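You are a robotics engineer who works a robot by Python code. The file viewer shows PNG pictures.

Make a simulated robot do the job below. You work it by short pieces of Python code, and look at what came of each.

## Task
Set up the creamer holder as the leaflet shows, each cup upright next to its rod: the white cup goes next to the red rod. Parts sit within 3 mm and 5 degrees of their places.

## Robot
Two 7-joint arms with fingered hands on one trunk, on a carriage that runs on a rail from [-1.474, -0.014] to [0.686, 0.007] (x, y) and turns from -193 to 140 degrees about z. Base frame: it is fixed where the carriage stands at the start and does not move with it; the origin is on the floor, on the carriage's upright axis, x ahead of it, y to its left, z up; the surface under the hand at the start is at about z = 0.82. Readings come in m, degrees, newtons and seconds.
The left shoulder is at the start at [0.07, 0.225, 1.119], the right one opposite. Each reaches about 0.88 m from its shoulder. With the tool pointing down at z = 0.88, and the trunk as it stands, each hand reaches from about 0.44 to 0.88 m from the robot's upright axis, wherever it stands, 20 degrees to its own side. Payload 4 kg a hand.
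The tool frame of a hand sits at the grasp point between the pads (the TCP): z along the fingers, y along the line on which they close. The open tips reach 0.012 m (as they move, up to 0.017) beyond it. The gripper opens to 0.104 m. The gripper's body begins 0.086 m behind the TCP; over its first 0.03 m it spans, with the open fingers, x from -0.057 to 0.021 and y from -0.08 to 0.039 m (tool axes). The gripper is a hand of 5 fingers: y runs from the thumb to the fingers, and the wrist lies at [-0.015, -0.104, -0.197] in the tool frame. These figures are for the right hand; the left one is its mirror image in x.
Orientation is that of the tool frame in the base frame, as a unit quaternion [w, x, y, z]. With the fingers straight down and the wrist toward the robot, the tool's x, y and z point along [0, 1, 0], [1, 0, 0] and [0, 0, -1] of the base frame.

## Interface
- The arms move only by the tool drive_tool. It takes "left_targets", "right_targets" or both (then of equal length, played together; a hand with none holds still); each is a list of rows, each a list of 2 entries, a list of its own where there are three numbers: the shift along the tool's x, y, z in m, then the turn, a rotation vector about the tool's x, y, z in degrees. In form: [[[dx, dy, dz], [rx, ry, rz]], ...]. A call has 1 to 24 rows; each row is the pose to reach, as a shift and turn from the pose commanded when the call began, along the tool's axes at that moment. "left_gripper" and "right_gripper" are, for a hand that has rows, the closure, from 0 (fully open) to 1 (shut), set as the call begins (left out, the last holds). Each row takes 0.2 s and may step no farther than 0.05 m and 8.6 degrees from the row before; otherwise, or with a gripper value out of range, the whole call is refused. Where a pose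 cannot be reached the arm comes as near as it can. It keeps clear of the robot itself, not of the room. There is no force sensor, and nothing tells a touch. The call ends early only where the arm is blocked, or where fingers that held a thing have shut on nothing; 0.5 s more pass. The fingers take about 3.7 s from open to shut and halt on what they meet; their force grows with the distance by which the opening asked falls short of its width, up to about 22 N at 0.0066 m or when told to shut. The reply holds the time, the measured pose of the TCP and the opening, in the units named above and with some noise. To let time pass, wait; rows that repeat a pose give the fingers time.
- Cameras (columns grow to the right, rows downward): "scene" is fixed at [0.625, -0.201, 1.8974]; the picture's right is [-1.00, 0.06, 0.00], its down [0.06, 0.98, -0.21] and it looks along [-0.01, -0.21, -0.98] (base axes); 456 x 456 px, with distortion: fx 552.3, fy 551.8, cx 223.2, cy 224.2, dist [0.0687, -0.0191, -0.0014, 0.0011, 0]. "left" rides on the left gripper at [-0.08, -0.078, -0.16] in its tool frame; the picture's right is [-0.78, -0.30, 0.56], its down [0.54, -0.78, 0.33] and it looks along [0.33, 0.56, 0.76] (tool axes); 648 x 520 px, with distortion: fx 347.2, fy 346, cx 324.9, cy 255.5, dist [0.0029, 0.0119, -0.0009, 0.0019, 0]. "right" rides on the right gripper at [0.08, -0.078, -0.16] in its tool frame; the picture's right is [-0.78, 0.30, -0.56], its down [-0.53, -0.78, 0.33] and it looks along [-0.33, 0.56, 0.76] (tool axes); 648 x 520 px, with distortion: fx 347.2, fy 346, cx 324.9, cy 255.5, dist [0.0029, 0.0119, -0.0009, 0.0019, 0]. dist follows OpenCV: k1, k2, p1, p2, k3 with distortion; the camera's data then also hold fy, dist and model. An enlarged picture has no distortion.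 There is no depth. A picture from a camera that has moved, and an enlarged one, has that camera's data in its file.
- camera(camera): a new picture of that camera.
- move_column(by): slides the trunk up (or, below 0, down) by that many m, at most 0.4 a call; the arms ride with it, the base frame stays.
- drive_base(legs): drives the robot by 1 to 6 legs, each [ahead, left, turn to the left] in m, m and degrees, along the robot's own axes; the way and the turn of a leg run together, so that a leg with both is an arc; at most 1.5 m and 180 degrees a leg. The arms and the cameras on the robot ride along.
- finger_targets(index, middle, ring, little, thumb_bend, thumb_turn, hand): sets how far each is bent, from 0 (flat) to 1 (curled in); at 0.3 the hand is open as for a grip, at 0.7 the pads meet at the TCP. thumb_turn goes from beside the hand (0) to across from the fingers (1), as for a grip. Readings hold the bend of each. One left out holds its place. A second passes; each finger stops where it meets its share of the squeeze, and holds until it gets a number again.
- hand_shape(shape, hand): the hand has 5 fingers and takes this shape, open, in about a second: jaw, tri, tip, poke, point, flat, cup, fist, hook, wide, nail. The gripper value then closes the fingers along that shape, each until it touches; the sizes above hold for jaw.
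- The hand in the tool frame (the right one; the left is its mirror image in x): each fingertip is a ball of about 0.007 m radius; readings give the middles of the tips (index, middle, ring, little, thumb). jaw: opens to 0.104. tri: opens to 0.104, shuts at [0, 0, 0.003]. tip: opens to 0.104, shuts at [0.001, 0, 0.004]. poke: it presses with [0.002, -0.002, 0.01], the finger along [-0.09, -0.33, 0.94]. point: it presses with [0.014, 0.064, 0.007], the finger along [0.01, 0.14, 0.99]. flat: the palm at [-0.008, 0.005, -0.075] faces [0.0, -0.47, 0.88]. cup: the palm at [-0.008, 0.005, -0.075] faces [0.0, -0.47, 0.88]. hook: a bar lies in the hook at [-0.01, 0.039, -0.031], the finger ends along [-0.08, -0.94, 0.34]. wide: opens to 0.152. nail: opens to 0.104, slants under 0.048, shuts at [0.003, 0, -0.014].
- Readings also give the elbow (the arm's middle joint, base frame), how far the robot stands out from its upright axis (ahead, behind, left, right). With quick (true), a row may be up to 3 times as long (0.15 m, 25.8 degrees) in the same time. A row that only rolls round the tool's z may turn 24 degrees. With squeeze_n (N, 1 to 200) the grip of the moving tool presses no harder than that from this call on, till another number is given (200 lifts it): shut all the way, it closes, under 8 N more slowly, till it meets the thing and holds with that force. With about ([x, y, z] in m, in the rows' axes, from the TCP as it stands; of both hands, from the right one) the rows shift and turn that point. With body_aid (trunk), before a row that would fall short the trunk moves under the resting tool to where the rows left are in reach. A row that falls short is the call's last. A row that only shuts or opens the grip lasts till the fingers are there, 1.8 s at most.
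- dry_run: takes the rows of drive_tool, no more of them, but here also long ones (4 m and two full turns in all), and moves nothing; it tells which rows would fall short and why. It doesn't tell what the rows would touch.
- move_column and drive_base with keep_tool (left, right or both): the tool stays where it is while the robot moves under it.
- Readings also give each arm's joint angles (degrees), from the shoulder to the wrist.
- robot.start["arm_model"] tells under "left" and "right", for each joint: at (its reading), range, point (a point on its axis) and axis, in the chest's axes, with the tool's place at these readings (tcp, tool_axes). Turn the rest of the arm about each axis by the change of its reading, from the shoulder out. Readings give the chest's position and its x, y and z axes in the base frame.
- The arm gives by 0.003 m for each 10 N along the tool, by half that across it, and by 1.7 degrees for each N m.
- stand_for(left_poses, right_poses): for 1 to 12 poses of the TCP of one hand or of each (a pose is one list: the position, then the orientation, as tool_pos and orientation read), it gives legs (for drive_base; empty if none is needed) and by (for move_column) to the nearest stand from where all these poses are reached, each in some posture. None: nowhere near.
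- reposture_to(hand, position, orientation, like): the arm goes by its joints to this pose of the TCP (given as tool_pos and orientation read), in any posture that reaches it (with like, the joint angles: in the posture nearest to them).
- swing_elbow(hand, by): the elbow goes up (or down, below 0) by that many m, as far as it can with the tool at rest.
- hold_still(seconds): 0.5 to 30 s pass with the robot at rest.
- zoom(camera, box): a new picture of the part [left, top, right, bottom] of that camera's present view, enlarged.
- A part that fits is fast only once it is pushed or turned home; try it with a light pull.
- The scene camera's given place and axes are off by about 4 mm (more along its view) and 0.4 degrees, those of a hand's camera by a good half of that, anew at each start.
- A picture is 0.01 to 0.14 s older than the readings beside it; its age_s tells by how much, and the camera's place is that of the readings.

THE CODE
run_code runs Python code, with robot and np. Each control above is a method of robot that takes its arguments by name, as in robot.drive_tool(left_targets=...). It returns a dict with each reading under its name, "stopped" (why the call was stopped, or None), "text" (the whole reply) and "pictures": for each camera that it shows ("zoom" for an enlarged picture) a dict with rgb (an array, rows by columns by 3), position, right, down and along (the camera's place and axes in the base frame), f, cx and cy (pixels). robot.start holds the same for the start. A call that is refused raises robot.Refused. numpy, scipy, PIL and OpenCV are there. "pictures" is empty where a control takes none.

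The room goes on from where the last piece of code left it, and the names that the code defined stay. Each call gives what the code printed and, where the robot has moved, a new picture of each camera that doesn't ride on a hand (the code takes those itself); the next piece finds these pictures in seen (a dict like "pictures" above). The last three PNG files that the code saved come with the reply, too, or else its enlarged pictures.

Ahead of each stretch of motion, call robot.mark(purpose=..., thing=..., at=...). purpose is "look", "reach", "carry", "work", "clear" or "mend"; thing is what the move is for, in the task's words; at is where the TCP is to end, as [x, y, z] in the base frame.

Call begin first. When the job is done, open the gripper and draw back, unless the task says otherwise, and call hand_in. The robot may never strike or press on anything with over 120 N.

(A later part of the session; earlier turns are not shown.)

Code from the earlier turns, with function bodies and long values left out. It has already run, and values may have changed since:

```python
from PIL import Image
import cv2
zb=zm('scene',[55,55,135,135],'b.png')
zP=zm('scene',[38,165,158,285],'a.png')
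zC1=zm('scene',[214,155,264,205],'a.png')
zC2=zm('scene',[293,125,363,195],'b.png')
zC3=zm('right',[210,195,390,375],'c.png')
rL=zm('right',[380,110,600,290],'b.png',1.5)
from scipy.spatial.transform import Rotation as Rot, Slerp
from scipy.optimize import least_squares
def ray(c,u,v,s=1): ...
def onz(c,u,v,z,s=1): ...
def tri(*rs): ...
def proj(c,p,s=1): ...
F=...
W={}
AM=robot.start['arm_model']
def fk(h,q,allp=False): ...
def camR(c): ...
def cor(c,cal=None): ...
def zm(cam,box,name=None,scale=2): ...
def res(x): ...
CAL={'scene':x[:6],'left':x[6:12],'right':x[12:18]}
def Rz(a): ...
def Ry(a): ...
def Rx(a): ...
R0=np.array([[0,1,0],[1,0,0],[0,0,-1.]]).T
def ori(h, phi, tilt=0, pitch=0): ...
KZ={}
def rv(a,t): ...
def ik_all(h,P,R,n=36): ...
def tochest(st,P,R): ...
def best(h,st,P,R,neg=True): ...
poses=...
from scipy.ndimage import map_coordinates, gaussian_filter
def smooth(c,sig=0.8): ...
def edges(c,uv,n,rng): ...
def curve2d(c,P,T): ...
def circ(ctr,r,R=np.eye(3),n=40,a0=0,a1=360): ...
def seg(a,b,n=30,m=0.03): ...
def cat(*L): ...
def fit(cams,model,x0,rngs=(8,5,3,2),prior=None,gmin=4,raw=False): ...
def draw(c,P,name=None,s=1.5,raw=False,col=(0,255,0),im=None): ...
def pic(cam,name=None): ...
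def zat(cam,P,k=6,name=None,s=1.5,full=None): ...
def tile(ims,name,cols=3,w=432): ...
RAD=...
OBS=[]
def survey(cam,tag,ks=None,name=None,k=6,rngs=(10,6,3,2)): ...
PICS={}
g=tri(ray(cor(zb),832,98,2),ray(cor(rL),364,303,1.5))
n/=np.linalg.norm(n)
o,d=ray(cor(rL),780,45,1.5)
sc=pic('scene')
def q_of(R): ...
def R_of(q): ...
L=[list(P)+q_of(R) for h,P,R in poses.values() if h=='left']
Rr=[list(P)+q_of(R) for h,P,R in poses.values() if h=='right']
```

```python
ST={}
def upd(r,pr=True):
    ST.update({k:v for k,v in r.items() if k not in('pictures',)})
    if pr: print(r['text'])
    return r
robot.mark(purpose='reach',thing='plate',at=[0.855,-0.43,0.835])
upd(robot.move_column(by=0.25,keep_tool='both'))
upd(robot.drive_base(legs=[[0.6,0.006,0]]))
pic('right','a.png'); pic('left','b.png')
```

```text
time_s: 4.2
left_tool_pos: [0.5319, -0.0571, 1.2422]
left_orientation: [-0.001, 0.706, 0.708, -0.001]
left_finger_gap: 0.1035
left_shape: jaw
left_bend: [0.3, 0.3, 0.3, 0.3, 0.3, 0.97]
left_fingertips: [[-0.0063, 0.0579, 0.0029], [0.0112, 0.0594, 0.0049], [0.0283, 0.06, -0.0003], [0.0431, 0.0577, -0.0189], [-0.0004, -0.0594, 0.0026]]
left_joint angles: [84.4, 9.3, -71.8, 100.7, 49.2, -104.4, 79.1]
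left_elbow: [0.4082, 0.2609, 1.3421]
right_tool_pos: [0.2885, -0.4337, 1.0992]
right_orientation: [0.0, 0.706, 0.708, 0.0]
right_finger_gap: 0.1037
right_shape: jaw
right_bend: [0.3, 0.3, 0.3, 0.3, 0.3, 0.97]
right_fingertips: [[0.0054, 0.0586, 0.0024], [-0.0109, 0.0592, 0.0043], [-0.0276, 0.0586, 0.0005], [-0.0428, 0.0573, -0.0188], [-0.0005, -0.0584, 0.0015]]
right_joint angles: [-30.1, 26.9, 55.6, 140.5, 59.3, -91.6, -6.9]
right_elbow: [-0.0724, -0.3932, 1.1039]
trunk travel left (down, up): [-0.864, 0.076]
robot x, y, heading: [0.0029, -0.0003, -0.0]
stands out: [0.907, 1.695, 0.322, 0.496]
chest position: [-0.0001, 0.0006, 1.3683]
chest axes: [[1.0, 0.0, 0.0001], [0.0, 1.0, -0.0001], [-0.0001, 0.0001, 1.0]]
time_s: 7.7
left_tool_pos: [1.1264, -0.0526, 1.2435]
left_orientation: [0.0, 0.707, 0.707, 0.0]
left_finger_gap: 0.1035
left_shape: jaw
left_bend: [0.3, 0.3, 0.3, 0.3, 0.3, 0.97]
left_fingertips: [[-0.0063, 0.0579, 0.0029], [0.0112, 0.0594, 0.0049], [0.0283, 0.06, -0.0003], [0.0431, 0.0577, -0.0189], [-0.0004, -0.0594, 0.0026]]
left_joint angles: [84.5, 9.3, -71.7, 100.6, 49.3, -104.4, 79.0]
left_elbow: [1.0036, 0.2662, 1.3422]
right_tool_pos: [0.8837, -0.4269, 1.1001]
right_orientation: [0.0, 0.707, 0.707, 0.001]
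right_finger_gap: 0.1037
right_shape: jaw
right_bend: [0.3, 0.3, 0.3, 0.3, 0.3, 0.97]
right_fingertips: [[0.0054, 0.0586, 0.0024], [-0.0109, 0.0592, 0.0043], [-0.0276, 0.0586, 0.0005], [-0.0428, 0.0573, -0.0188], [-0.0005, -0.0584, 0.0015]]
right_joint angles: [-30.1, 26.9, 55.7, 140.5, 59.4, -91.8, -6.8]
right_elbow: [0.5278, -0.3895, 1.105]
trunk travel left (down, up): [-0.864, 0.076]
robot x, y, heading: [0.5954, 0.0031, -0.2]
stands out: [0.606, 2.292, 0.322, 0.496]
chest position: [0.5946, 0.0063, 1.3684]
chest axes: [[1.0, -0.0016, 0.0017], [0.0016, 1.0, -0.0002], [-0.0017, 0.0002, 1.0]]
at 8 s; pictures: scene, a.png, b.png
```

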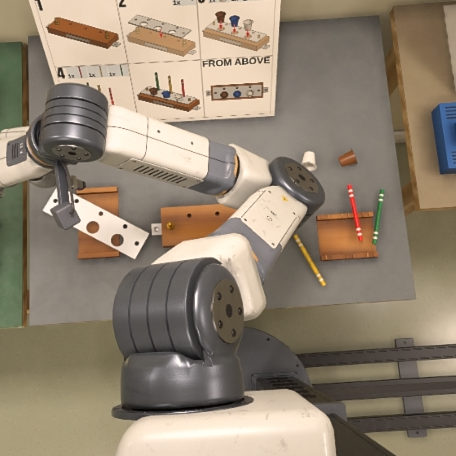

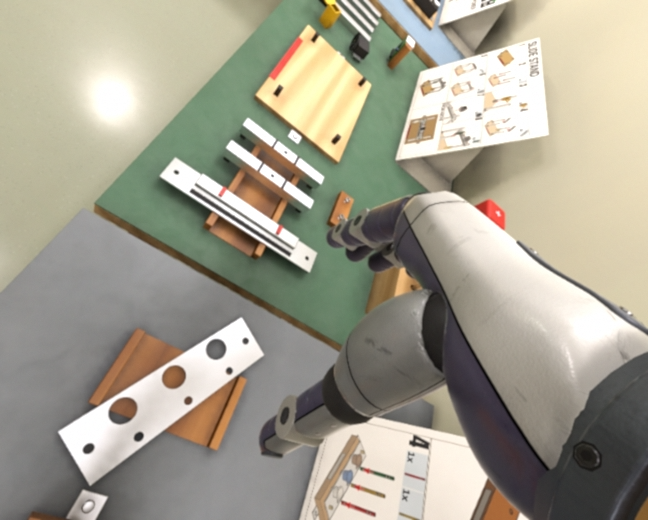

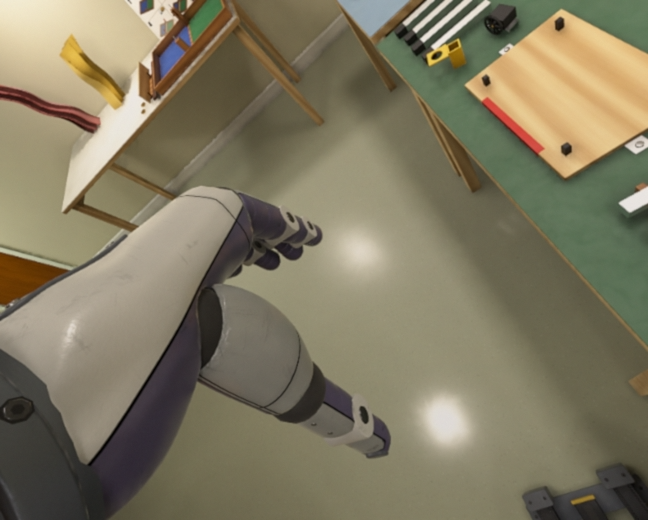

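```python
def coarse(c,P,T,rng=60):
    im=smooth(c); gx=gaussian_filter(im,(1.5,1.5,0),order=(0,1,0)); gy=gaussian_filter(im,(1.5,1.5,0),order=(1,0,0))
    uv,n=curve2d(cor(c),P,T); H,Wd=im.shape[:2]; d=np.arange(-rng,rng+1,1); S=np.zeros((len(d),len(d)))
    for (u,v),(a,b) in zip(np.round(uv).astype(int),n):
        vv=np.clip(v+d,0,H-1)[:,None]; uu=np.clip(u+d,0,Wd-1)[None,:]
        S+=np.sqrt(np.linalg.norm(gx[vv,uu]*a+gy[vv,uu]*b,axis=-1))
    i,j=np.unravel_index(S.argmax(),S.shape); return np.array([d[j],d[i]])
def survey(cam,tag,ks=None,name=None,k=5,rngs=(4,3,2),mm=6,pr=True):
    f=pic(cam); H,Wd=f['rgb'].shape[:2]; ims=[]; out={}
    for key in ks or RAD:
        u,v=proj(cor(f),W[key])[0]; dep=(W[key]-f['position'])@f['along']
        if not(6<u<Wd-6 and 6<v<H-6) or dep<0.05: continue
        c=zat(cam,W[key],k,full=f); z=W[key][2]
        mod=lambda x,c: circ([x[0],x[1],z],x[2])
        sh=coarse(c,*circ(W[key],RAD[key]),rng=int(mm/1000*c['f']/dep)); p=onz(cor(c),*(proj(cor(c),W[key])[0]+sh),z)
        try: x,e,fr=fit([c],mod,[p[0],p[1],RAD[key]],rngs,prior=lambda y:np.array([(y[2]-RAD[key])/0.0002]))
        except Exception as ex: print(key,'fail'); continue
        uv=proj(cor(c),[x[0],x[1],z])[0]; good=e<0.4 and fr>0.85 and abs(x[2]-RAD[key])<0.0004
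        if pr: print(tag,key,x,np.round((x[:2]-W[key][:2])*1000,2),round(e,2),fr,good)
        if good: OBS.append((tag,key,{a:b for a,b in c.items() if a not in('rgb','_sm')},uv)); out[key]=x
        ims.append(draw(c,mod(x,c)[0][::2],s=1))
    if name and ims: tile(ims,name,4,324)
    return out
survey('right','r1',name='a.png')
upd(robot.drive_base(legs=[[0,0,-70]]))
survey('right','r2',name='b.png'); survey('left','l2',name='c.png')
tile([pic('left')['rgb'],pic('right')['rgb']],'a.png',2,648)
```

```text
r1 pl_h1 [ 0.9371 -0.4768  0.0045] [3.8  0.88] 0.05 1.0 True
r1 pl_h2 [ 0.7806 -0.3826  0.0046] [3.44 0.86] 0.08 1.0 True
r1 pl_r1 [ 0.896  -0.4741  0.0046] [3.9  1.01] 0.12 1.0 True
r1 pl_r2 [ 0.8491 -0.4459  0.0046] [3.81 0.93] 0.07 1.0 True
r1 pl_r3 [ 0.8023 -0.4177  0.0046] [3.62 0.77] 0.1 1.0 True
r1 pl_k1 [ 0.9119 -0.4478  0.0126] [3.82 0.84] 0.08 1.0 True
r1 pl_k2 [ 0.8651 -0.4195  0.0126] [3.8  0.77] 0.09 1.0 True
r1 pl_k3 [ 0.8183 -0.3913  0.0127] [3.69 0.89] 0.1 1.0 True
time_s: 11.0
left_tool_pos: [0.7264, -0.514, 1.2434]
left_orientation: [0.0, 0.984, 0.177, 0.001]
left_finger_gap: 0.1035
left_shape: jaw
left_bend: [0.3, 0.3, 0.3, 0.3, 0.3, 0.97]
left_fingertips: [[-0.0063, 0.0579, 0.0029], [0.0112, 0.0594, 0.0049], [0.0283, 0.06, -0.0003], [0.0431, 0.0577, -0.0189], [-0.0004, -0.0594, 0.0026]]
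left_joint angles: [84.5, 9.3, -71.7, 100.6, 49.3, -104.5, 79.0]
left_elbow: [0.9816, -0.283, 1.345]
right_tool_pos: [0.2898, -0.4168, 1.0994]
right_orientation: [0.001, 0.984, 0.176, 0.001]
right_finger_gap: 0.1037
right_shape: jaw
right_bend: [0.3, 0.3, 0.3, 0.3, 0.3, 0.97]
right_fingertips: [[0.0054, 0.0586, 0.0024], [-0.0109, 0.0592, 0.0043], [-0.0276, 0.0586, 0.0005], [-0.0428, 0.0573, -0.0188], [-0.0005, -0.0584, 0.0015]]
right_joint angles: [-30.1, 26.9, 55.7, 140.5, 59.4, -91.7, -6.8]
right_elbow: [0.2029, -0.0659, 1.1033]
trunk travel left (down, up): [-0.864, 0.076]
robot x, y, heading: [0.5987, 0.0071, -69.6]
stands out: [0.607, 0.893, 0.333, 2.199]
chest position: [0.5961, 0.006, 1.3687]
chest axes: [[0.3471, -0.9378, 0.0001], [0.9378, 0.3471, 0.0002], [-0.0002, 0.0, 1.0]]
r2 h3 [ 0.5638 -0.4291  0.0042] [1.09 1.78] 0.05 1.0 True
l2 h1 [ 0.6736 -0.4275  0.0043] [1.6  2.13] 0.03 1.0 True
l2 h2 [ 0.6186 -0.428   0.0043] [1.18 2.25] 0.03 1.0 True
l2 pl_h1 [ 0.9261 -0.472   0.0046] [-7.2   5.68] 0.46 0.575 False
l2 pl_h2 [ 0.7794 -0.3811  0.0045] [2.28 2.3 ] 0.08 1.0 True
l2 pl_r1 [ 0.8953 -0.4734  0.0046] [3.21 1.68] 0.09 1.0 True
l2 pl_r2 [ 0.8482 -0.4451  0.0046] [2.89 1.73] 0.07 1.0 True
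l2 pl_r3 [ 0.8012 -0.4166  0.0046] [2.46 1.84] 0.06 1.0 True
l2 pl_k1 [ 0.9112 -0.447   0.0126] [3.06 1.58] 0.12 0.475 False
l2 pl_k2 [ 0.8642 -0.4185  0.0127] [2.97 1.72] 0.07 1.0 True
l2 pl_k3 [ 0.8172 -0.3901  0.0127] [2.62 2.08] 0.11 1.0 True
at 11 s; pictures: scene, b.png, c.png, a.png
```

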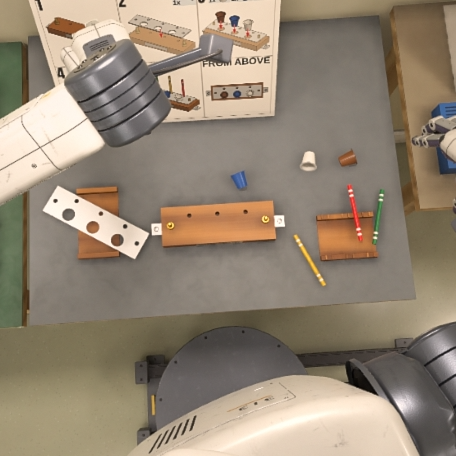

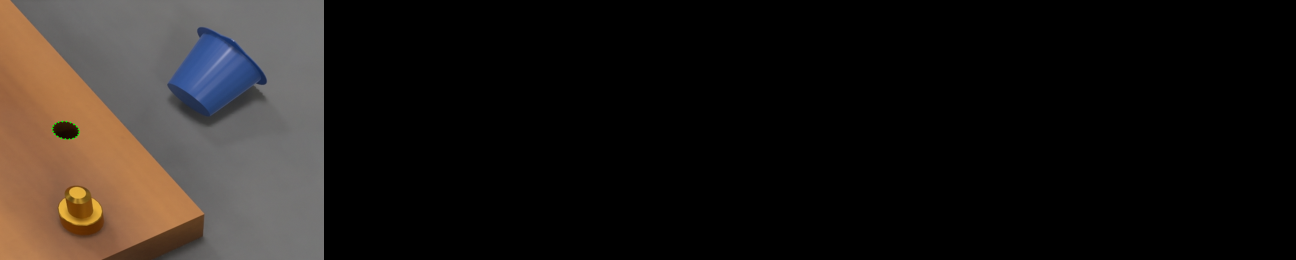

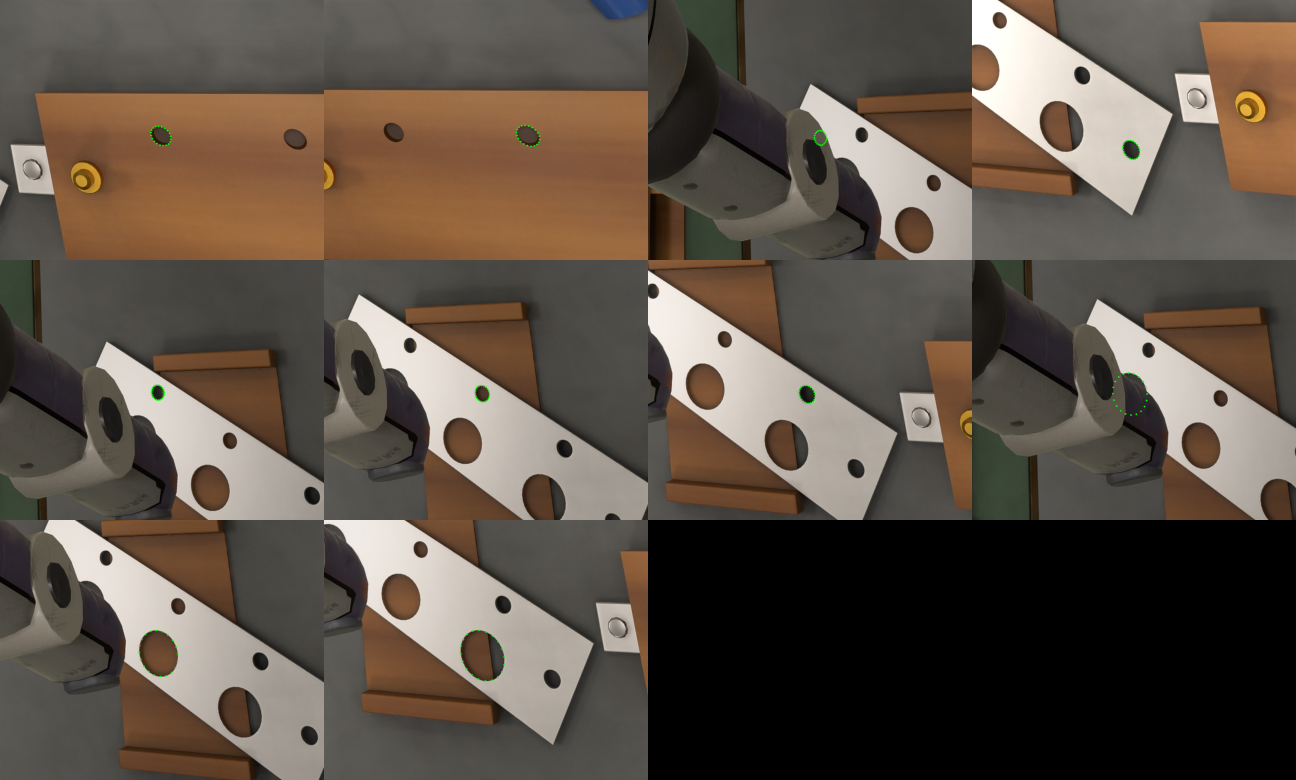

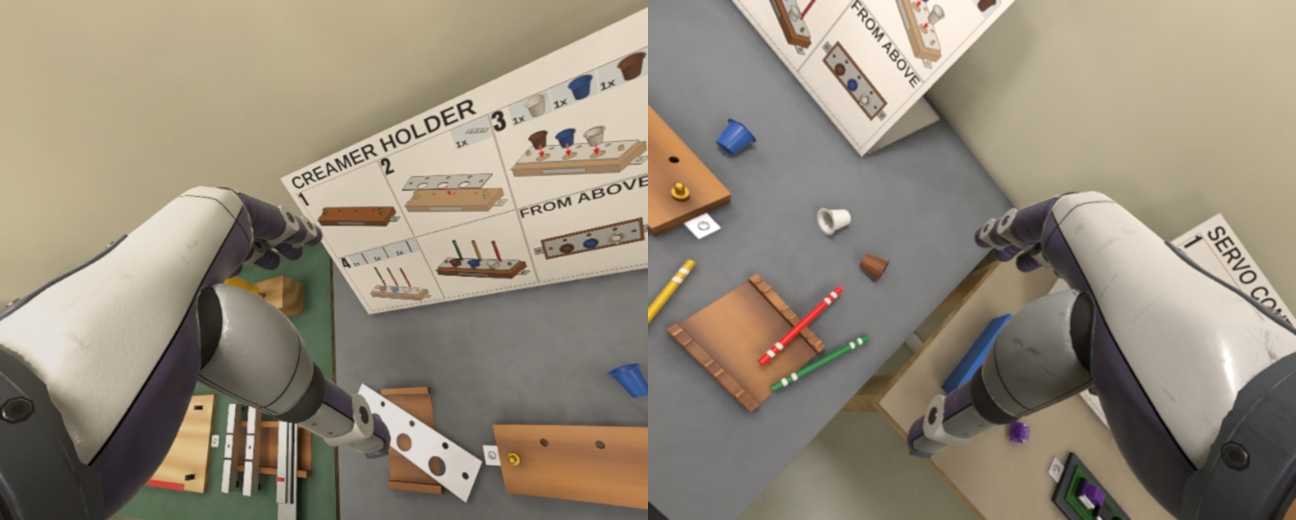

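```python
GROUPS=[['h1','h2','h3','b1','b2','b3','b4'],[k for k in W if k.startswith('pl_')],['pinL','pinR'],['shL','shR'],['yel_a','yel_b','grn_a'],['rackP_top','rackP_top2']]
def BA(pr=True):
    global CAL
    ob=[(t,k,c,uv,0.00012) for t,k,c,uv in OBS]
    for k,v in F.items():
        if k in RAD: continue
        for c,u,v_,s in v: ob.append((c['cam'][0]+'0',k,{a:b for a,b in c.items() if a not in('rgb','_sm')},(np.array([u,v_])+.5)/s-.5,0.0004))
    keys=sorted({o[1] for o in ob}); tags=sorted({o[0] for o in ob}); cams=['scene','left','right']
    ki=np.array([keys.index(o[1]) for o in ob]); ti=np.array([tags.index(o[0]) for o in ob]); ci=np.array([cams.index(o[2]['cam']) for o in ob])
    Rs=np.array([camR(o[2]) for o in ob]); Ps=np.array([o[2]['position'] for o in ob]); sg=np.array([o[4] for o in ob])
    xy=np.array([[(o[3][0]-o[2]['cx'])/o[2]['f'],(o[3][1]-o[2]['cy'])/o[2].get('fy',o[2]['f'])] for o in ob]); nk=len(keys)
    def res(x,raw=False):
        cal=x[:18].reshape(3,6); P=x[18:18+3*nk].reshape(-1,3); dt=x[18+3*nk:].reshape(-1,3)
        q=np.einsum('nji,nj->ni',Rs,P[ki]-Ps-dt[ti])-cal[ci,:3]
        q=np.einsum('nji,nj->ni',Rot.from_rotvec(cal[:,3:]).as_matrix()[ci],q)
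        e=(q[:,:2]-xy*q[:,2:])
        if raw: return e
        r=[(e/sg[:,None]).ravel(),dt.ravel()/0.0003,cal[0,:3]/[.004,.004,.007],cal[0,3:]/np.radians(.4),(cal[1:,:3]/[.0025,.0025,.004]).ravel(),cal[1:,3:].ravel()/np.radians(.25)]
        for g in GROUPS:
            z=np.array([P[keys.index(k),2] for k in g if k in keys]); r.append((z-z.mean())/0.0001)
        return np.concatenate(r)
    x0=np.concatenate([CAL[c] for c in cams]+[W[k] for k in keys]+[np.zeros(3*len(tags))])
    s=least_squares(res,x0,loss='soft_l1',f_scale=3,x_scale=1e-3); x=s.x
    sd=np.sqrt(np.diag(np.linalg.pinv(s.jac.T@s.jac)))
    CAL={c:x[6*i:6*i+6] for i,c in enumerate(cams)}
    for i,c in enumerate(cams): print(c,CAL[c][:3]*1000,np.degrees(CAL[c][3:]),'sd',np.round(sd[6*i:6*i+3]*1000,1))
    e=res(x,True)
    for i,t in enumerate(tags): print(t,'rms',round(float(np.sqrt((e[ti==i]**2).mean()))*1000,2),np.round(x[18+3*nk:].reshape(-1,3)[i]*1000,2),end='; ')
    print()
    for i,k in enumerate(keys):
        W[k]=x[18+3*i:21+3*i]
        if pr is True or (pr and k in pr): print(k,W[k],np.round(sd[18+3*i:21+3*i]*1000,1))
BA()
for k in ['blue','white','brown']: PICS[k].append(zat('right',W[k]))
PICS['blue'].append(zat('left',W['blue']))
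for k in ['yel','red','grn']:
    m=(W[k+'_a']+W[k+'_b'])/2; PICS[k].append(zat('right',m,5))
PICS['pinL'].append(zat('left',W['pinL'])); PICS['pinR'].append(zat('right',W['pinR']))
lL=zm('left',[420,215,545,300],'a.png',2)
lL2=zm('left',[490,40,648,185],'b.png',1.5)
```

```text
scene [1.0703 4.0876 0.3416] [-0.5461  0.1029 -0.0273] sd [2.  3.  2.3]
left [-0.879   0.3045  3.5709] [ 0.0613 -0.1041 -0.0187] sd [1.5 0.9 1.8]
right [ 1.7989 -0.6412  0.5787] [ 0.0637  0.0002 -0.0834] sd [1.3 1.  1.7]
l0 rms 0.17 [-0.01 -0.11  0.06]; l2 rms 0.03 [ 0.13  0.03 -0.06]; r0 rms 0.14 [0.02 0.15 0.13]; r1 rms 0.03 [-0.01 -0.03 -0.06]; r2 rms 0.01 [-0.12 -0.06 -0.05]; s0 rms 0.17 [-0.    0.02 -0.01]; 
b1 [ 0.7308 -0.4477  0.8421] [0.5 0.5 2.2]
b2 [ 0.7295 -0.3717  0.8421] [0.5 0.5 2.2]
b2bot [ 0.7301 -0.3719  0.8208] [0.6 0.6 2.6]
b3 [ 0.51   -0.3741  0.8421] [0.4 0.4 2.2]
b3bot [ 0.5085 -0.3739  0.823 ] [0.5 0.4 2.4]
b4 [ 0.5105 -0.4502  0.8421] [0.4 0.4 2.2]
grn_a [ 0.2894 -0.4638  0.8237] [0.5 0.5 2.3]
grn_b [ 0.3179 -0.3558  0.8249] [0.4 0.4 2.5]
h1 [ 0.6756 -0.4293  0.8422] [0.4 0.4 2.2]
h2 [ 0.6205 -0.4299  0.8421] [0.3 0.4 2.2]
h3 [ 0.5655 -0.4305  0.8421] [0.3 0.4 2.2]
leafBL [ 0.9134 -0.6298  0.8257] [0.8 0.7 2.4]
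pinL [ 0.7125 -0.4097  0.8643] [0.5 0.5 2.3]
pinR [ 0.5279 -0.4117  0.8643] [0.5 0.5 2.3]
pl_c1 [ 0.9345 -0.5084  0.8254] [0.6 0.6 2.3]
pl_c2 [ 0.9644 -0.4592  0.8254] [0.6 0.6 2.3]
pl_c3 [ 0.786  -0.352   0.8254] [0.5 0.5 2.3]
pl_c4 [ 0.7563 -0.401   0.8254] [0.5 0.5 2.3]
pl_h1 [ 0.9395 -0.4777  0.8254] [0.5 0.5 2.3]
pl_h2 [ 0.7815 -0.3827  0.8254] [0.4 0.4 2.3]
pl_k1 [ 0.9139 -0.4482  0.8254] [0.5 0.5 2.3]
pl_k2 [ 0.8667 -0.4199  0.8254] [0.5 0.5 2.3]
pl_k3 [ 0.8195 -0.3915  0.8254] [0.4 0.4 2.3]
pl_r1 [ 0.8979 -0.4749  0.8254] [0.5 0.5 2.3]
pl_r2 [ 0.8507 -0.4465  0.8254] [0.5 0.5 2.3]
pl_r3 [ 0.8035 -0.4181  0.8254] [0.4 0.4 2.3]
rackP_top [ 0.8164 -0.4983  0.8324] [0.6 0.6 2.3]
rackP_top2 [ 0.8962 -0.4976  0.8324] [0.6 0.6 2.3]
rackR_top [ 0.3148 -0.4185  0.8306] [0.4 0.5 2.5]
rackfl [ 0.8167 -0.4884  0.8228] [0.6 0.5 2.3]
red_a [ 0.3567 -0.4742  0.836 ] [0.5 0.5 2.5]
red_b [ 0.3455 -0.3628  0.8343] [0.4 0.4 2.5]
shL [ 0.7124 -0.4098  0.8502] [0.5 0.5 2.3]
shR [ 0.5282 -0.4118  0.8502] [0.5 0.4 2.3]
tab1 [ 0.4887 -0.4237  0.8226] [0.5 0.5 2.4]
tab2 [ 0.4886 -0.401   0.8227] [0.5 0.4 2.4]
yel_a [ 0.4704 -0.3815  0.8237] [0.5 0.4 2.3]
yel_b [ 0.4219 -0.2805  0.8237] [0.4 0.4 2.3]
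at 11 s; pictures: a.png, b.png
```

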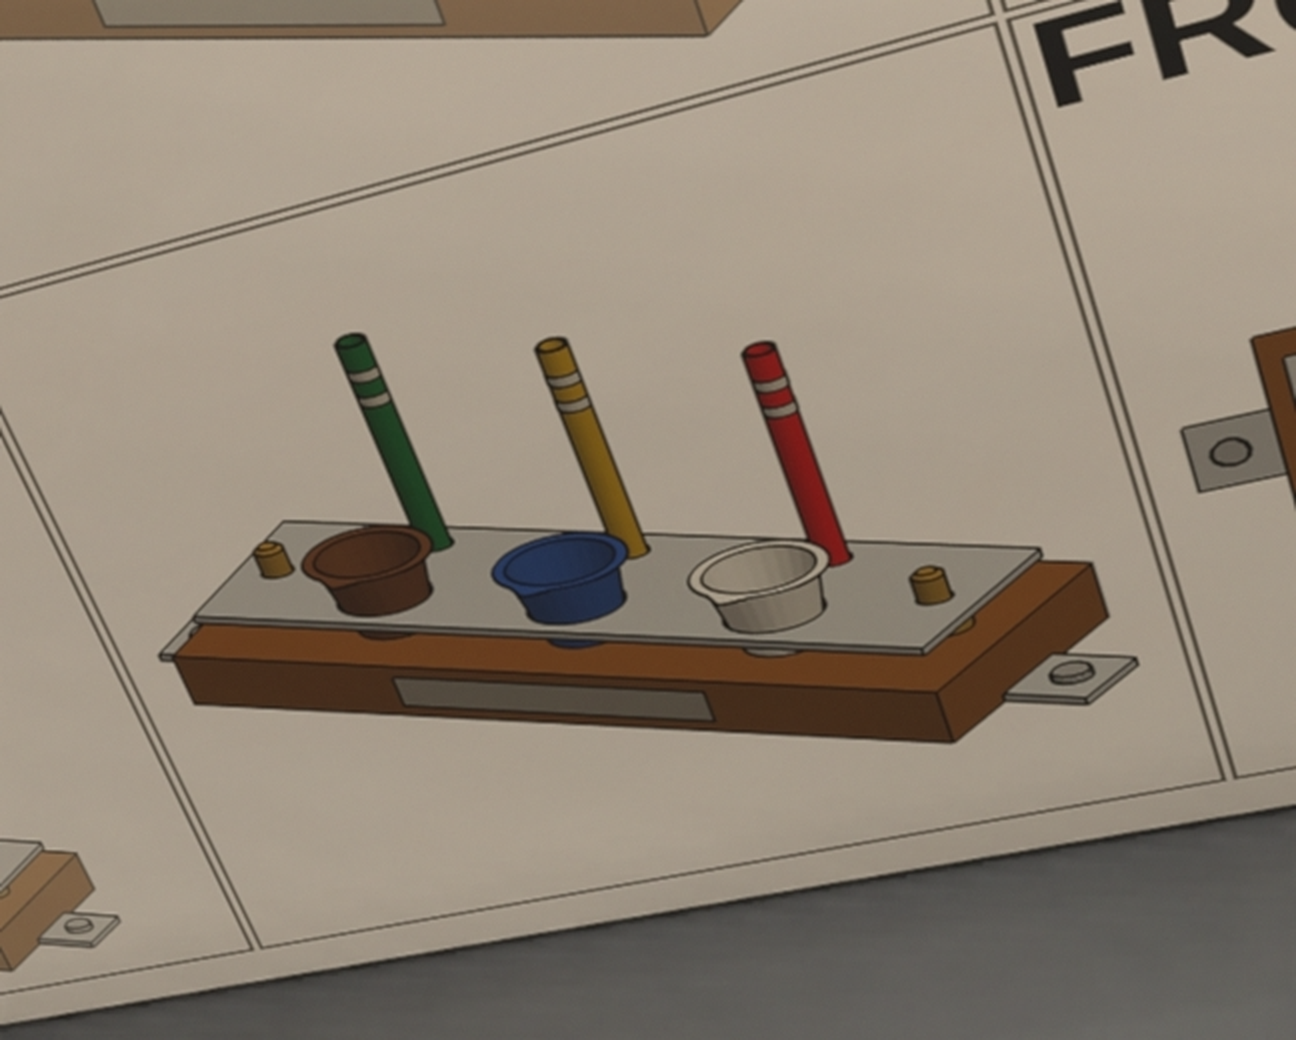

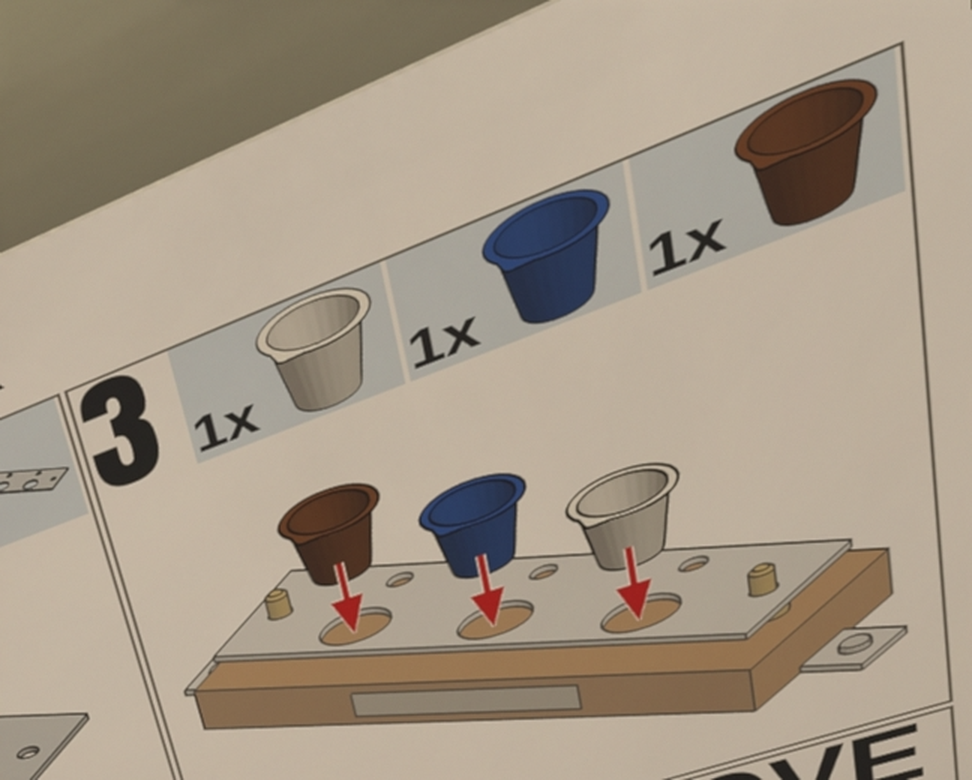

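```python
# rod height from the leaflet
g=tri(ray(cor(zb),832,98,2),ray(cor(rL),364,303,1.5))[0]; n=np.cross([1,0.011,0],g-W['leafBL']); n/=np.linalg.norm(n); e1=np.array([1,0.011,0]);e2=np.cross(n,e1)
def lf(u,v):
    o,d=ray(cor(lL),u,v,2); p=o+d*((W['leafBL']-o)@n)/(d@n); return [p@e1,p@e2]
X=np.array([[-110,-38,0,1],[110,-38,0,1],[110,38,0,1],[-110,-38,-22,1],[110,-38,-22,1],[110,38,-22,1],[-92,0,22.2,1],[92,0,22.2,1]])
U=np.array([lf(*a) for a in [(175,657),(937,692),(1091,563),(195,703),(954,742),(1108,616),(267,548),(927,572)]])
A=np.linalg.lstsq(X,U,rcond=None)[0]; print(np.abs(X@A-U).max())
for nm,(x_,y_),uv in [('rod',(-55,19.5),(350,341)),('rod',(0,19.5),(551,345)),('rod',(55,19.5),(759,349)),('plate',(104,-28.7),(922,649)),('plate',(-104,28.7),(283,521)),('cup',(55,-11.6),(759,569))]:
    print(nm,(np.array(lf(*uv))-np.array([x_,y_,0,1])@A)@A[2]/(A[2]@A[2]))
MOUNT={'left':[],'right':[]}
def note_mount(h,c=None,r=None):
    c=c or pic(h); r=r or ST; R=R_of(r[h+'_orientation']); Rc=camR(c)
    MOUNT[h].append((Rc.T@(np.array(r[h+'_tool_pos'])-c['position']),Rc.T@R))
for h in MOUNT: note_mount(h,robot.start['pictures'][h],robot.start); note_mount(h)
def toolof(c):
    h=c['cam']; t=np.mean([m[0] for m in MOUNT[h]],0); Rm=Rot.from_matrix([m[1] for m in MOUNT[h]]).mean().as_matrix(); Rc=camR(c)
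    return c['position']+Rc@t,Rc@Rm
def cur(h): return toolof(pic(h))
for h in MOUNT: print([(-m[1].T@m[0]) for m in MOUNT[h]],cur(h))
from scipy.ndimage import gaussian_filter1d
def path(start,wps,step=0.04,astep=7.5,n=None,blend=0.06,ease=True):
    Ps=np.array([start[0]]+[w[0] for w in wps],float); Rs=Rot.from_matrix([start[1]]+[w[1] for w in wps])
    d=[max(np.linalg.norm(Ps[i+1]-Ps[i])/(wps[i][2] if len(wps[i])>2 else step),np.degrees((Rs[i+1]*Rs[i].inv()).magnitude())/astep,1e-3) for i in range(len(wps))]
    T=np.concatenate([[0],np.cumsum(d)]); N=n or int(np.ceil(T[-1]-1e-6))+(1 if ease and T[-1]>2.5 else 0)
    w=np.ones(N)
    if ease and T[-1]>2.5: w[0]=w[-1]=0.5
    ts=np.minimum(np.cumsum(w)/w.sum()*T[-1],T[-1]); sl=Slerp(T,Rs); out=[]
    for t in ts:
        b=min(1.0,t,T[-1]-t) if blend else 0; tt=np.clip(t+np.linspace(-b,b,5),0,T[-1])
        out.append((np.array([np.interp(tt,T,Ps[:,k]).mean() for k in range(3)]),sl(tt).mean().as_matrix()))
    return out
def rows(start,ps): return [[[float(v) for v in start[1].T@(P-start[0])],[float(v) for v in Rot.from_matrix(start[1].T@R).as_rotvec(degrees=True)]] for P,R in ps]
def brief(h):
    P,R=cur(h); print(h,'t',ST['time_s'],'P',P,'y',R[:,1],'z',R[:,2],'gap',ST[h+'_finger_gap'],'q',ST[h+'_joint angles'],'chest z',ST['chest position'][2],'stopped',ST['stopped'])
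def extra(r):
    for l in r['text'].split('\n'):
        if l.split(':')[0] not in robot.start: print('>>',l)
def go(h,wps,grip=None,dry=False,start=None,kw={},**k):
    s=start or cur(h); ps=path(s,wps,**k)
    if dry:
        idx=np.unique(np.round(np.linspace(0,len(ps)-1,min(len(ps),24))).astype(int))
        print(len(ps),robot.dry_run(**{h+'_targets':rows(s,[ps[i] for i in idx])})['text']); return
    for i in range(0,len(ps),24):
        a={h+'_targets':rows(s,ps[i:i+24]),**kw}
        if grip is not None and i==0: a[h+'_gripper']=grip
        r=upd(robot.drive_tool(**a),False); extra(r); s=ps[min(i+23,len(ps)-1)]
        if r['stopped']: break
    for hh in MOUNT: note_mount(hh)
    brief(h); return r
PC=(W['pl_h1']+W['pl_h2'])/2; d=W['pl_h1']-W['pl_h2']; phiP=np.degrees(np.arctan2(d[1],d[0]))-90; print(PC,phiP)
go('left',[([PC[0],PC[1],0.88],ori('left',phiP)),([PC[0],PC[1],0.81],ori('left',phiP)),([PC[0],PC[1],0.88],ori('left',phiP)),([.62,-.41,0.88],ori('left',-89.4)),([.62,-.41,0.84],ori('left',-89.4))],dry=True)
```

```text
0.00022709295422895792
rod 96.1959027655021
rod 96.26030758520872
rod 96.3362885202713
plate 11.54350928661863
plate 12.40041608441545
cup 30.058131957873353
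[array([-0.0815, -0.0804, -0.1598]), array([-0.0797, -0.0802, -0.1607])] (array([ 0.7271, -0.5136,  1.2437]), array([[ 0.937 ,  0.3492,  0.0009],
       [ 0.3492, -0.937 ,  0.0009],
       [ 0.0011, -0.0005, -1.    ]]))
[array([ 0.081 , -0.0785, -0.1586]), array([ 0.0809, -0.0807, -0.1593])] (array([ 0.2896, -0.4159,  1.0997]), array([[ 0.9374,  0.3482,  0.0031],
       [ 0.3483, -0.9374, -0.0017],
       [ 0.0023,  0.0027, -1.    ]]))
[ 0.8605 -0.4302  0.8254] -121.01609172890144
22 every row is in reach
left fingertips at the last pose, as now bent (base frame): [[0.614, -0.467, 0.837], [0.631, -0.468, 0.836], [0.648, -0.469, 0.84], [0.663, -0.466, 0.859], [0.619, -0.35, 0.838]]
at 11 s; pictures: scene
```

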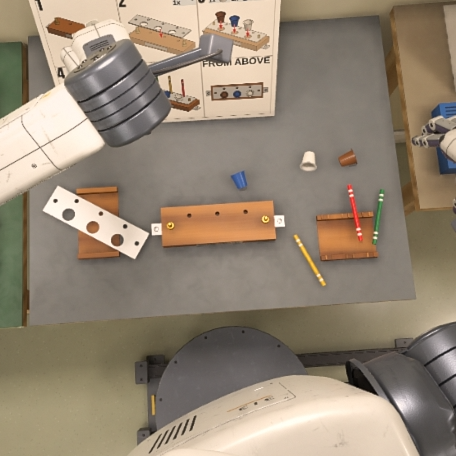

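```python
TZ=0.820
def axR(az,el,roll=0):
    # columns: x = tab direction, z = cup axis (bottom->mouth)
    u=np.array([np.cos(el)*np.cos(az),np.cos(el)*np.sin(az),np.sin(el)]); t=np.array([-np.sin(el)*np.cos(az),-np.sin(el)*np.sin(az),np.cos(el)])
    return np.stack([t,np.cross(u,t),u],1)@Rz(np.degrees(roll))
CUP=dict(H=0.030,rb=0.0097,rt=0.0138,rr=0.0165,tab=0.0195)
def cupcurves(P,R,c,D=None,tab=True):
    # P: centre of the mouth
    D=D or CUP; u=R[:,2]; B=P-u*D['H']; v=R.T@(c['position']-P); a0=np.arctan2(v[1],v[0]); k=(D['rt']-D['rb'])/D['H']
    da=np.arccos(np.clip((D['rt']+k*v[2])/np.hypot(v[0],v[1]),-.99,.99)); L=[]
    for s in (1,-1):
        e=R@[np.cos(a0+s*da),np.sin(a0+s*da),0]; L.append(seg(B+e*D['rb'],P+e*D['rt'],16,0.12))
    L.append(circ(B,D['rb'],R,20,np.degrees(a0)-85+(0 if v[2]>-D['H'] else 180),np.degrees(a0)+90+(0 if v[2]>-D['H'] else 180)))
    L.append(circ(P-u*0.0003,D['rr'],R,60,25,340))
    if tab:
        for s in (1,-1): L.append(seg(P+R@[D['tab'],0,-.0003],P+R@[D['rr']*np.cos(.33),s*D['rr']*np.sin(.33),-.0003],7,0.2))
    return cat(*L)
CP={}
init={'blue':(-69,),'white':(82,),'brown':(-162,)}
ims=[]
for k,c,uv in [('blue',zC1,(424,333)),('white',zC2,(200,541)),('brown',zC2,(795,410))]:
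    p=onz(cor(c),*uv,TZ+0.016,2); x0=[*p,np.radians(init[k][0])/60,np.radians(13)/60,0]
    m=lambda x,c: cupcurves(x[:3],axR(*(x[3:6]*60)),c)
    x,e,fr=fit(PICS[k],m,x0,(10,6,4,3),prior=lambda y:np.array([y[5]/0.001]),gmin=2)
    m2=lambda x,c: cupcurves(x[:3],axR(*(x[3:6]*60)),c,dict(zip(CUP,x[6:])))
    x,e,fr=fit(PICS[k],m2,[*x,*CUP.values()],(4,3,2,2),gmin=2)
    print(k,x[:3],np.degrees(x[3:6]*60),x[6:]*1000,e,fr); CP[k]=(x[:3],axR(*(x[3:6]*60)))
    for c in PICS[k][:3]:
        im=draw(c,m2(x,cor(c))[0][::2],s=3); u,v=proj(cor(c),x[:3]-CP[k][1][:,2]*.013,3)[0].astype(int); ims.append(im[max(v-330,0):v+330,max(u-330,0):u+330])
tile(ims,'a.png',3,430)
ROD=dict(L=0.112,r=0.004)
def rodcurves(A,B,c,r=None,n=40,t0=0.03,t1=0.97,ends=(0,1)):
    r=r or ROD['r']; u=(B-A)/np.linalg.norm(B-A); v=c['position']-(A+B)/2; s=np.cross(u,v); s/=np.linalg.norm(s); f=np.cross(s,u)
    a,b=A+(B-A)*t0,A+(B-A)*t1
    L=[seg(a+s*r,b+s*r,n,0),seg(a-s*r,b-s*r,n,0)]; R=np.stack([f,np.cross(u,f),u],1)
    for i,(E,o) in enumerate(((A,-u),(B,u))):
        if i in ends:
            off=180 if (c['position']-E)@o>0 else 0; L.append(circ(E,r,R,8,off-55,off+70))
    return cat(*L)
RP={};ims=[]
for k in ['yel','red','grn']:
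    m=lambda x,c: rodcurves(x[:3],x[3:6],c,x[6])
    x,e,fr=fit(PICS[k],m,[*W[k+'_a'],*W[k+'_b'],0.004],(6,4,3,2),gmin=2); RP[k]=(x[:3],x[3:6]); print(k,x,np.linalg.norm(x[:3]-x[3:6]),e,fr)
    for c in PICS[k]: ims.append(draw(c,m(x,cor(c))[0][::2],s=1,col=(0,255,255)))
tile(ims,'b.png',3,430)
```

```text
blue [ 0.5765 -0.5115  0.8371] [-71.3595  14.2241  10.151 ] [30.3679  9.8992 14.5662 17.0018 21.3223] 0.4737564096497388 0.9107142857142857
white [ 0.4345 -0.5162  0.8364] [77.8723 13.3569  7.4046] [30.3327 10.1384 14.5739 17.1991 21.5081] 0.30975959689334476 0.9788359788359788
brown [ 0.3407 -0.5328  0.836 ] [-164.011    13.6547    9.0792] [30.1845 10.1272 14.4886 17.09   21.513 ] 0.257574431401592 0.9523809523809523
yel [ 0.4703 -0.3815  0.8234  0.4219 -0.2805  0.8234  0.0039] 0.11198083538334942 0.1598729778096153 0.8506944444444444
red [ 0.3565 -0.474   0.8352  0.3455 -0.3627  0.8353  0.0038] 0.11188843975741125 0.3688285686496233 1.0
grn [ 0.2893 -0.464   0.8226  0.3179 -0.3554  0.8253  0.0039] 0.11231211087107942 0.31755676987095893 1.0
at 11 s; pictures: a.png, b.png
```

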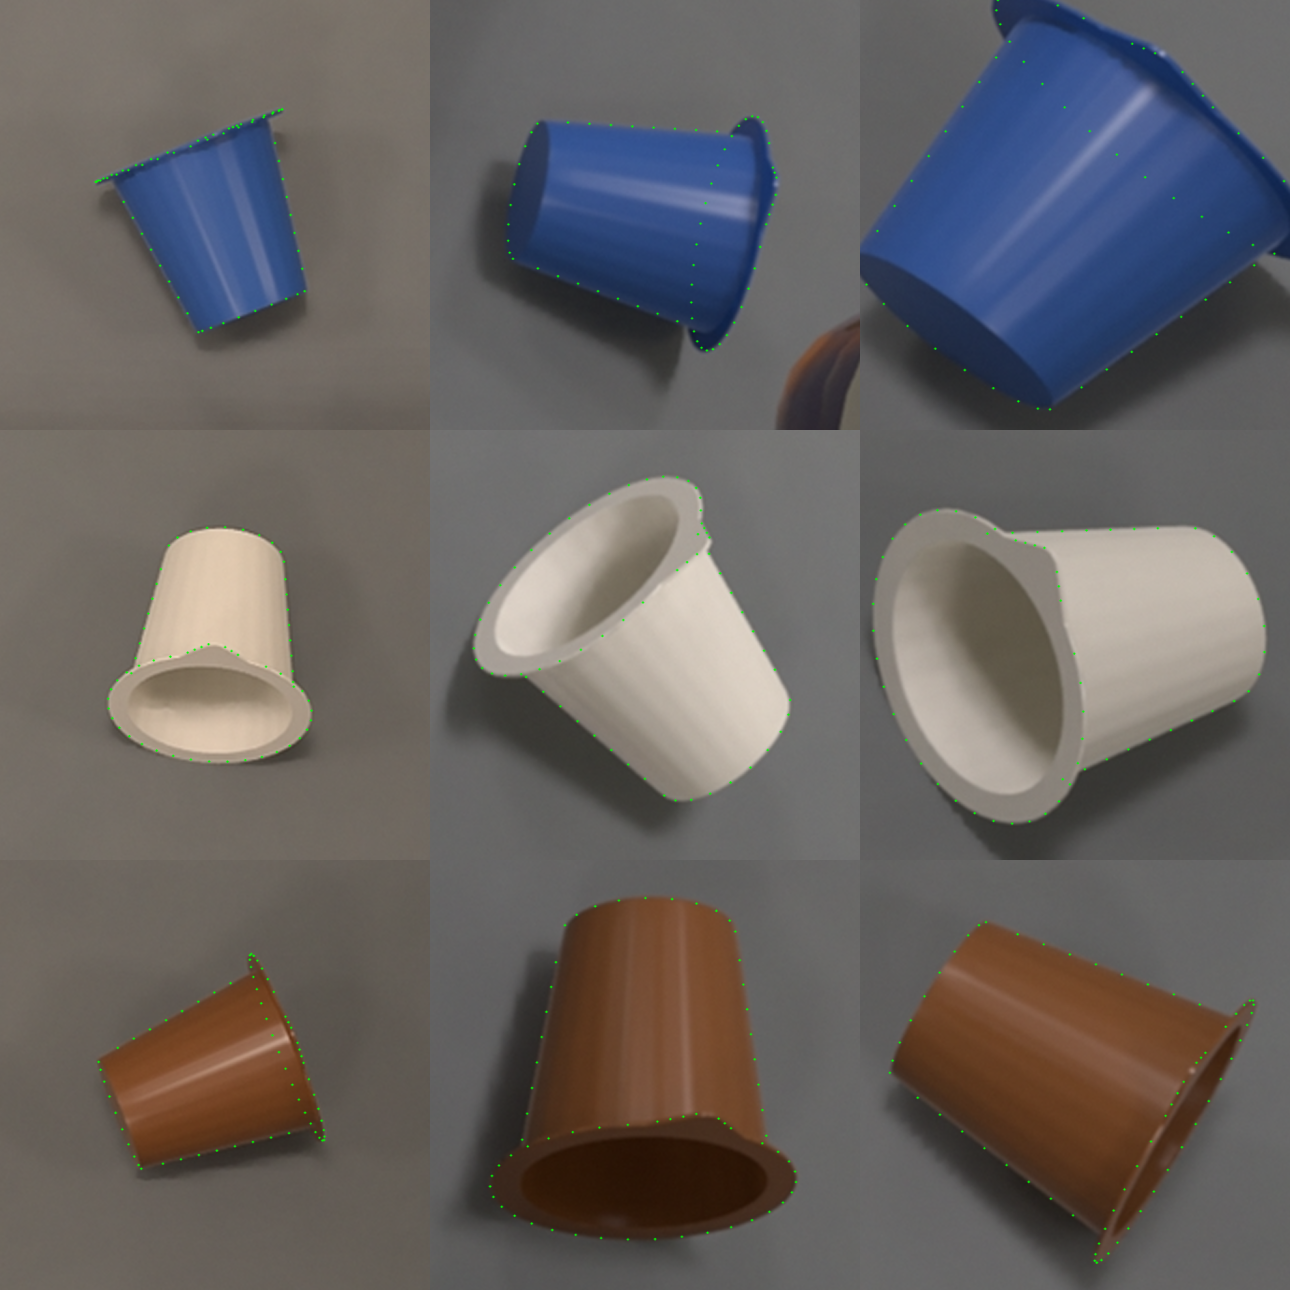

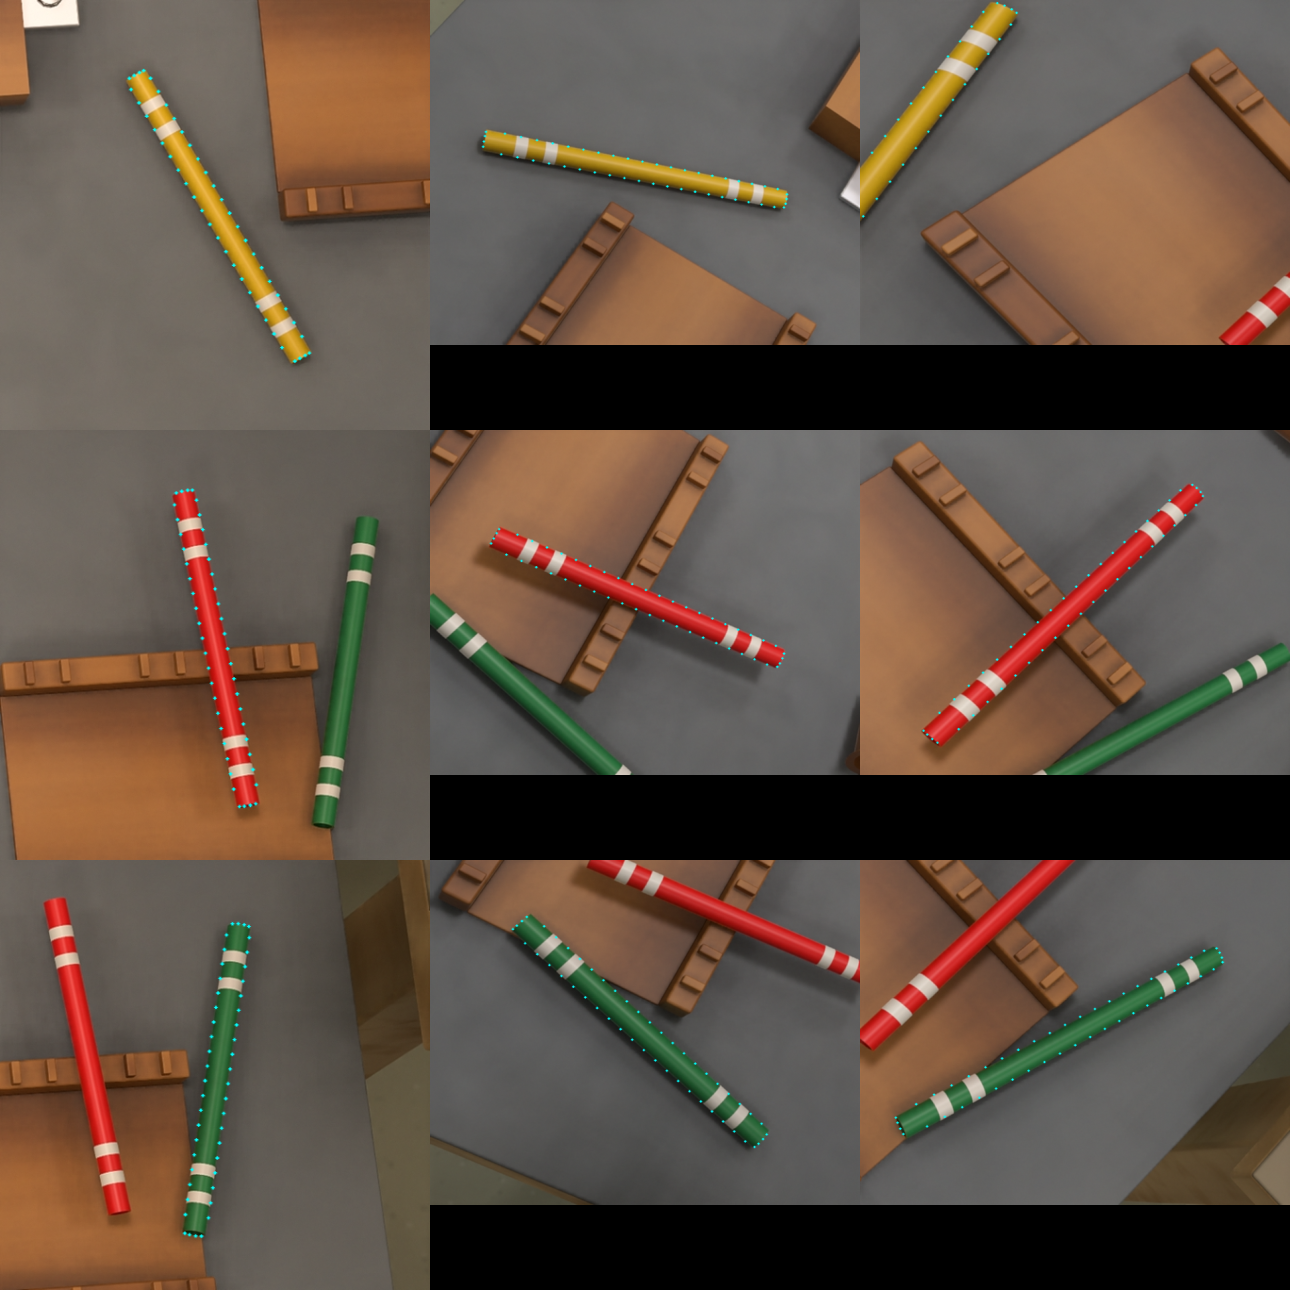

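```python
CUP=dict(H=0.0302,rb=0.0101,rt=0.0145,rr=0.0171,tab=0.0215)
def camat(h,P,R):
    t=np.mean([m[0] for m in MOUNT[h]],0); Rm=Rot.from_matrix([m[1] for m in MOUNT[h]]).mean().as_matrix(); Rc=R@Rm.T
    c={a:b for a,b in robot.start['pictures'][h].items() if a!='_sm'}; c['cam']=h; c['position']=np.array(P)-Rc@t; c['right'],c['down'],c['along']=Rc.T; return c
Pw=np.array([0.41,-0.48,0.95]); Rw=ori('right',18,-20)
c=camat('right',Pw,Rw); print(c['position']); pts=[PC,W['pinL'],W['pinR'],W['blue'],W['pl_h1']]; print(proj(c,np.array(pts)))
im=draw(c,pts,s=1.5,col=(255,0,0))
for u,v in proj(c,np.array(pts),1.5): cv2.circle(im,(int(u),int(v)),6,(255,0,0),2)
Image.fromarray(im).save('a.png')
go('right',[(Pw,Rw),([.575,-.505,.9],ori('right',18.6,-27)),([.575,-.505,.835],ori('right',18.6,-27)),([.575,-.505,.92],ori('right',18.6,-27)),([.62,-.40,.92],ori('right',9,50)),([.62,-.40,.86],ori('right',9,50))],dry=True)
```

```text
[ 0.3276 -0.484   1.127 ]
[[440.5091 119.6636]
 [398.0343 133.1683]
 [313.2758 215.9645]
 [392.6995 257.6443]
 [482.2533 116.2359]]
33 every row is in reach
right fingertips at the last pose, as now bent (base frame): [[0.677, -0.389, 0.853], [0.68, -0.401, 0.865], [0.681, -0.408, 0.881], [0.678, -0.404, 0.904], [0.562, -0.41, 0.858]]
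at 11 s; pictures: scene, a.png
```

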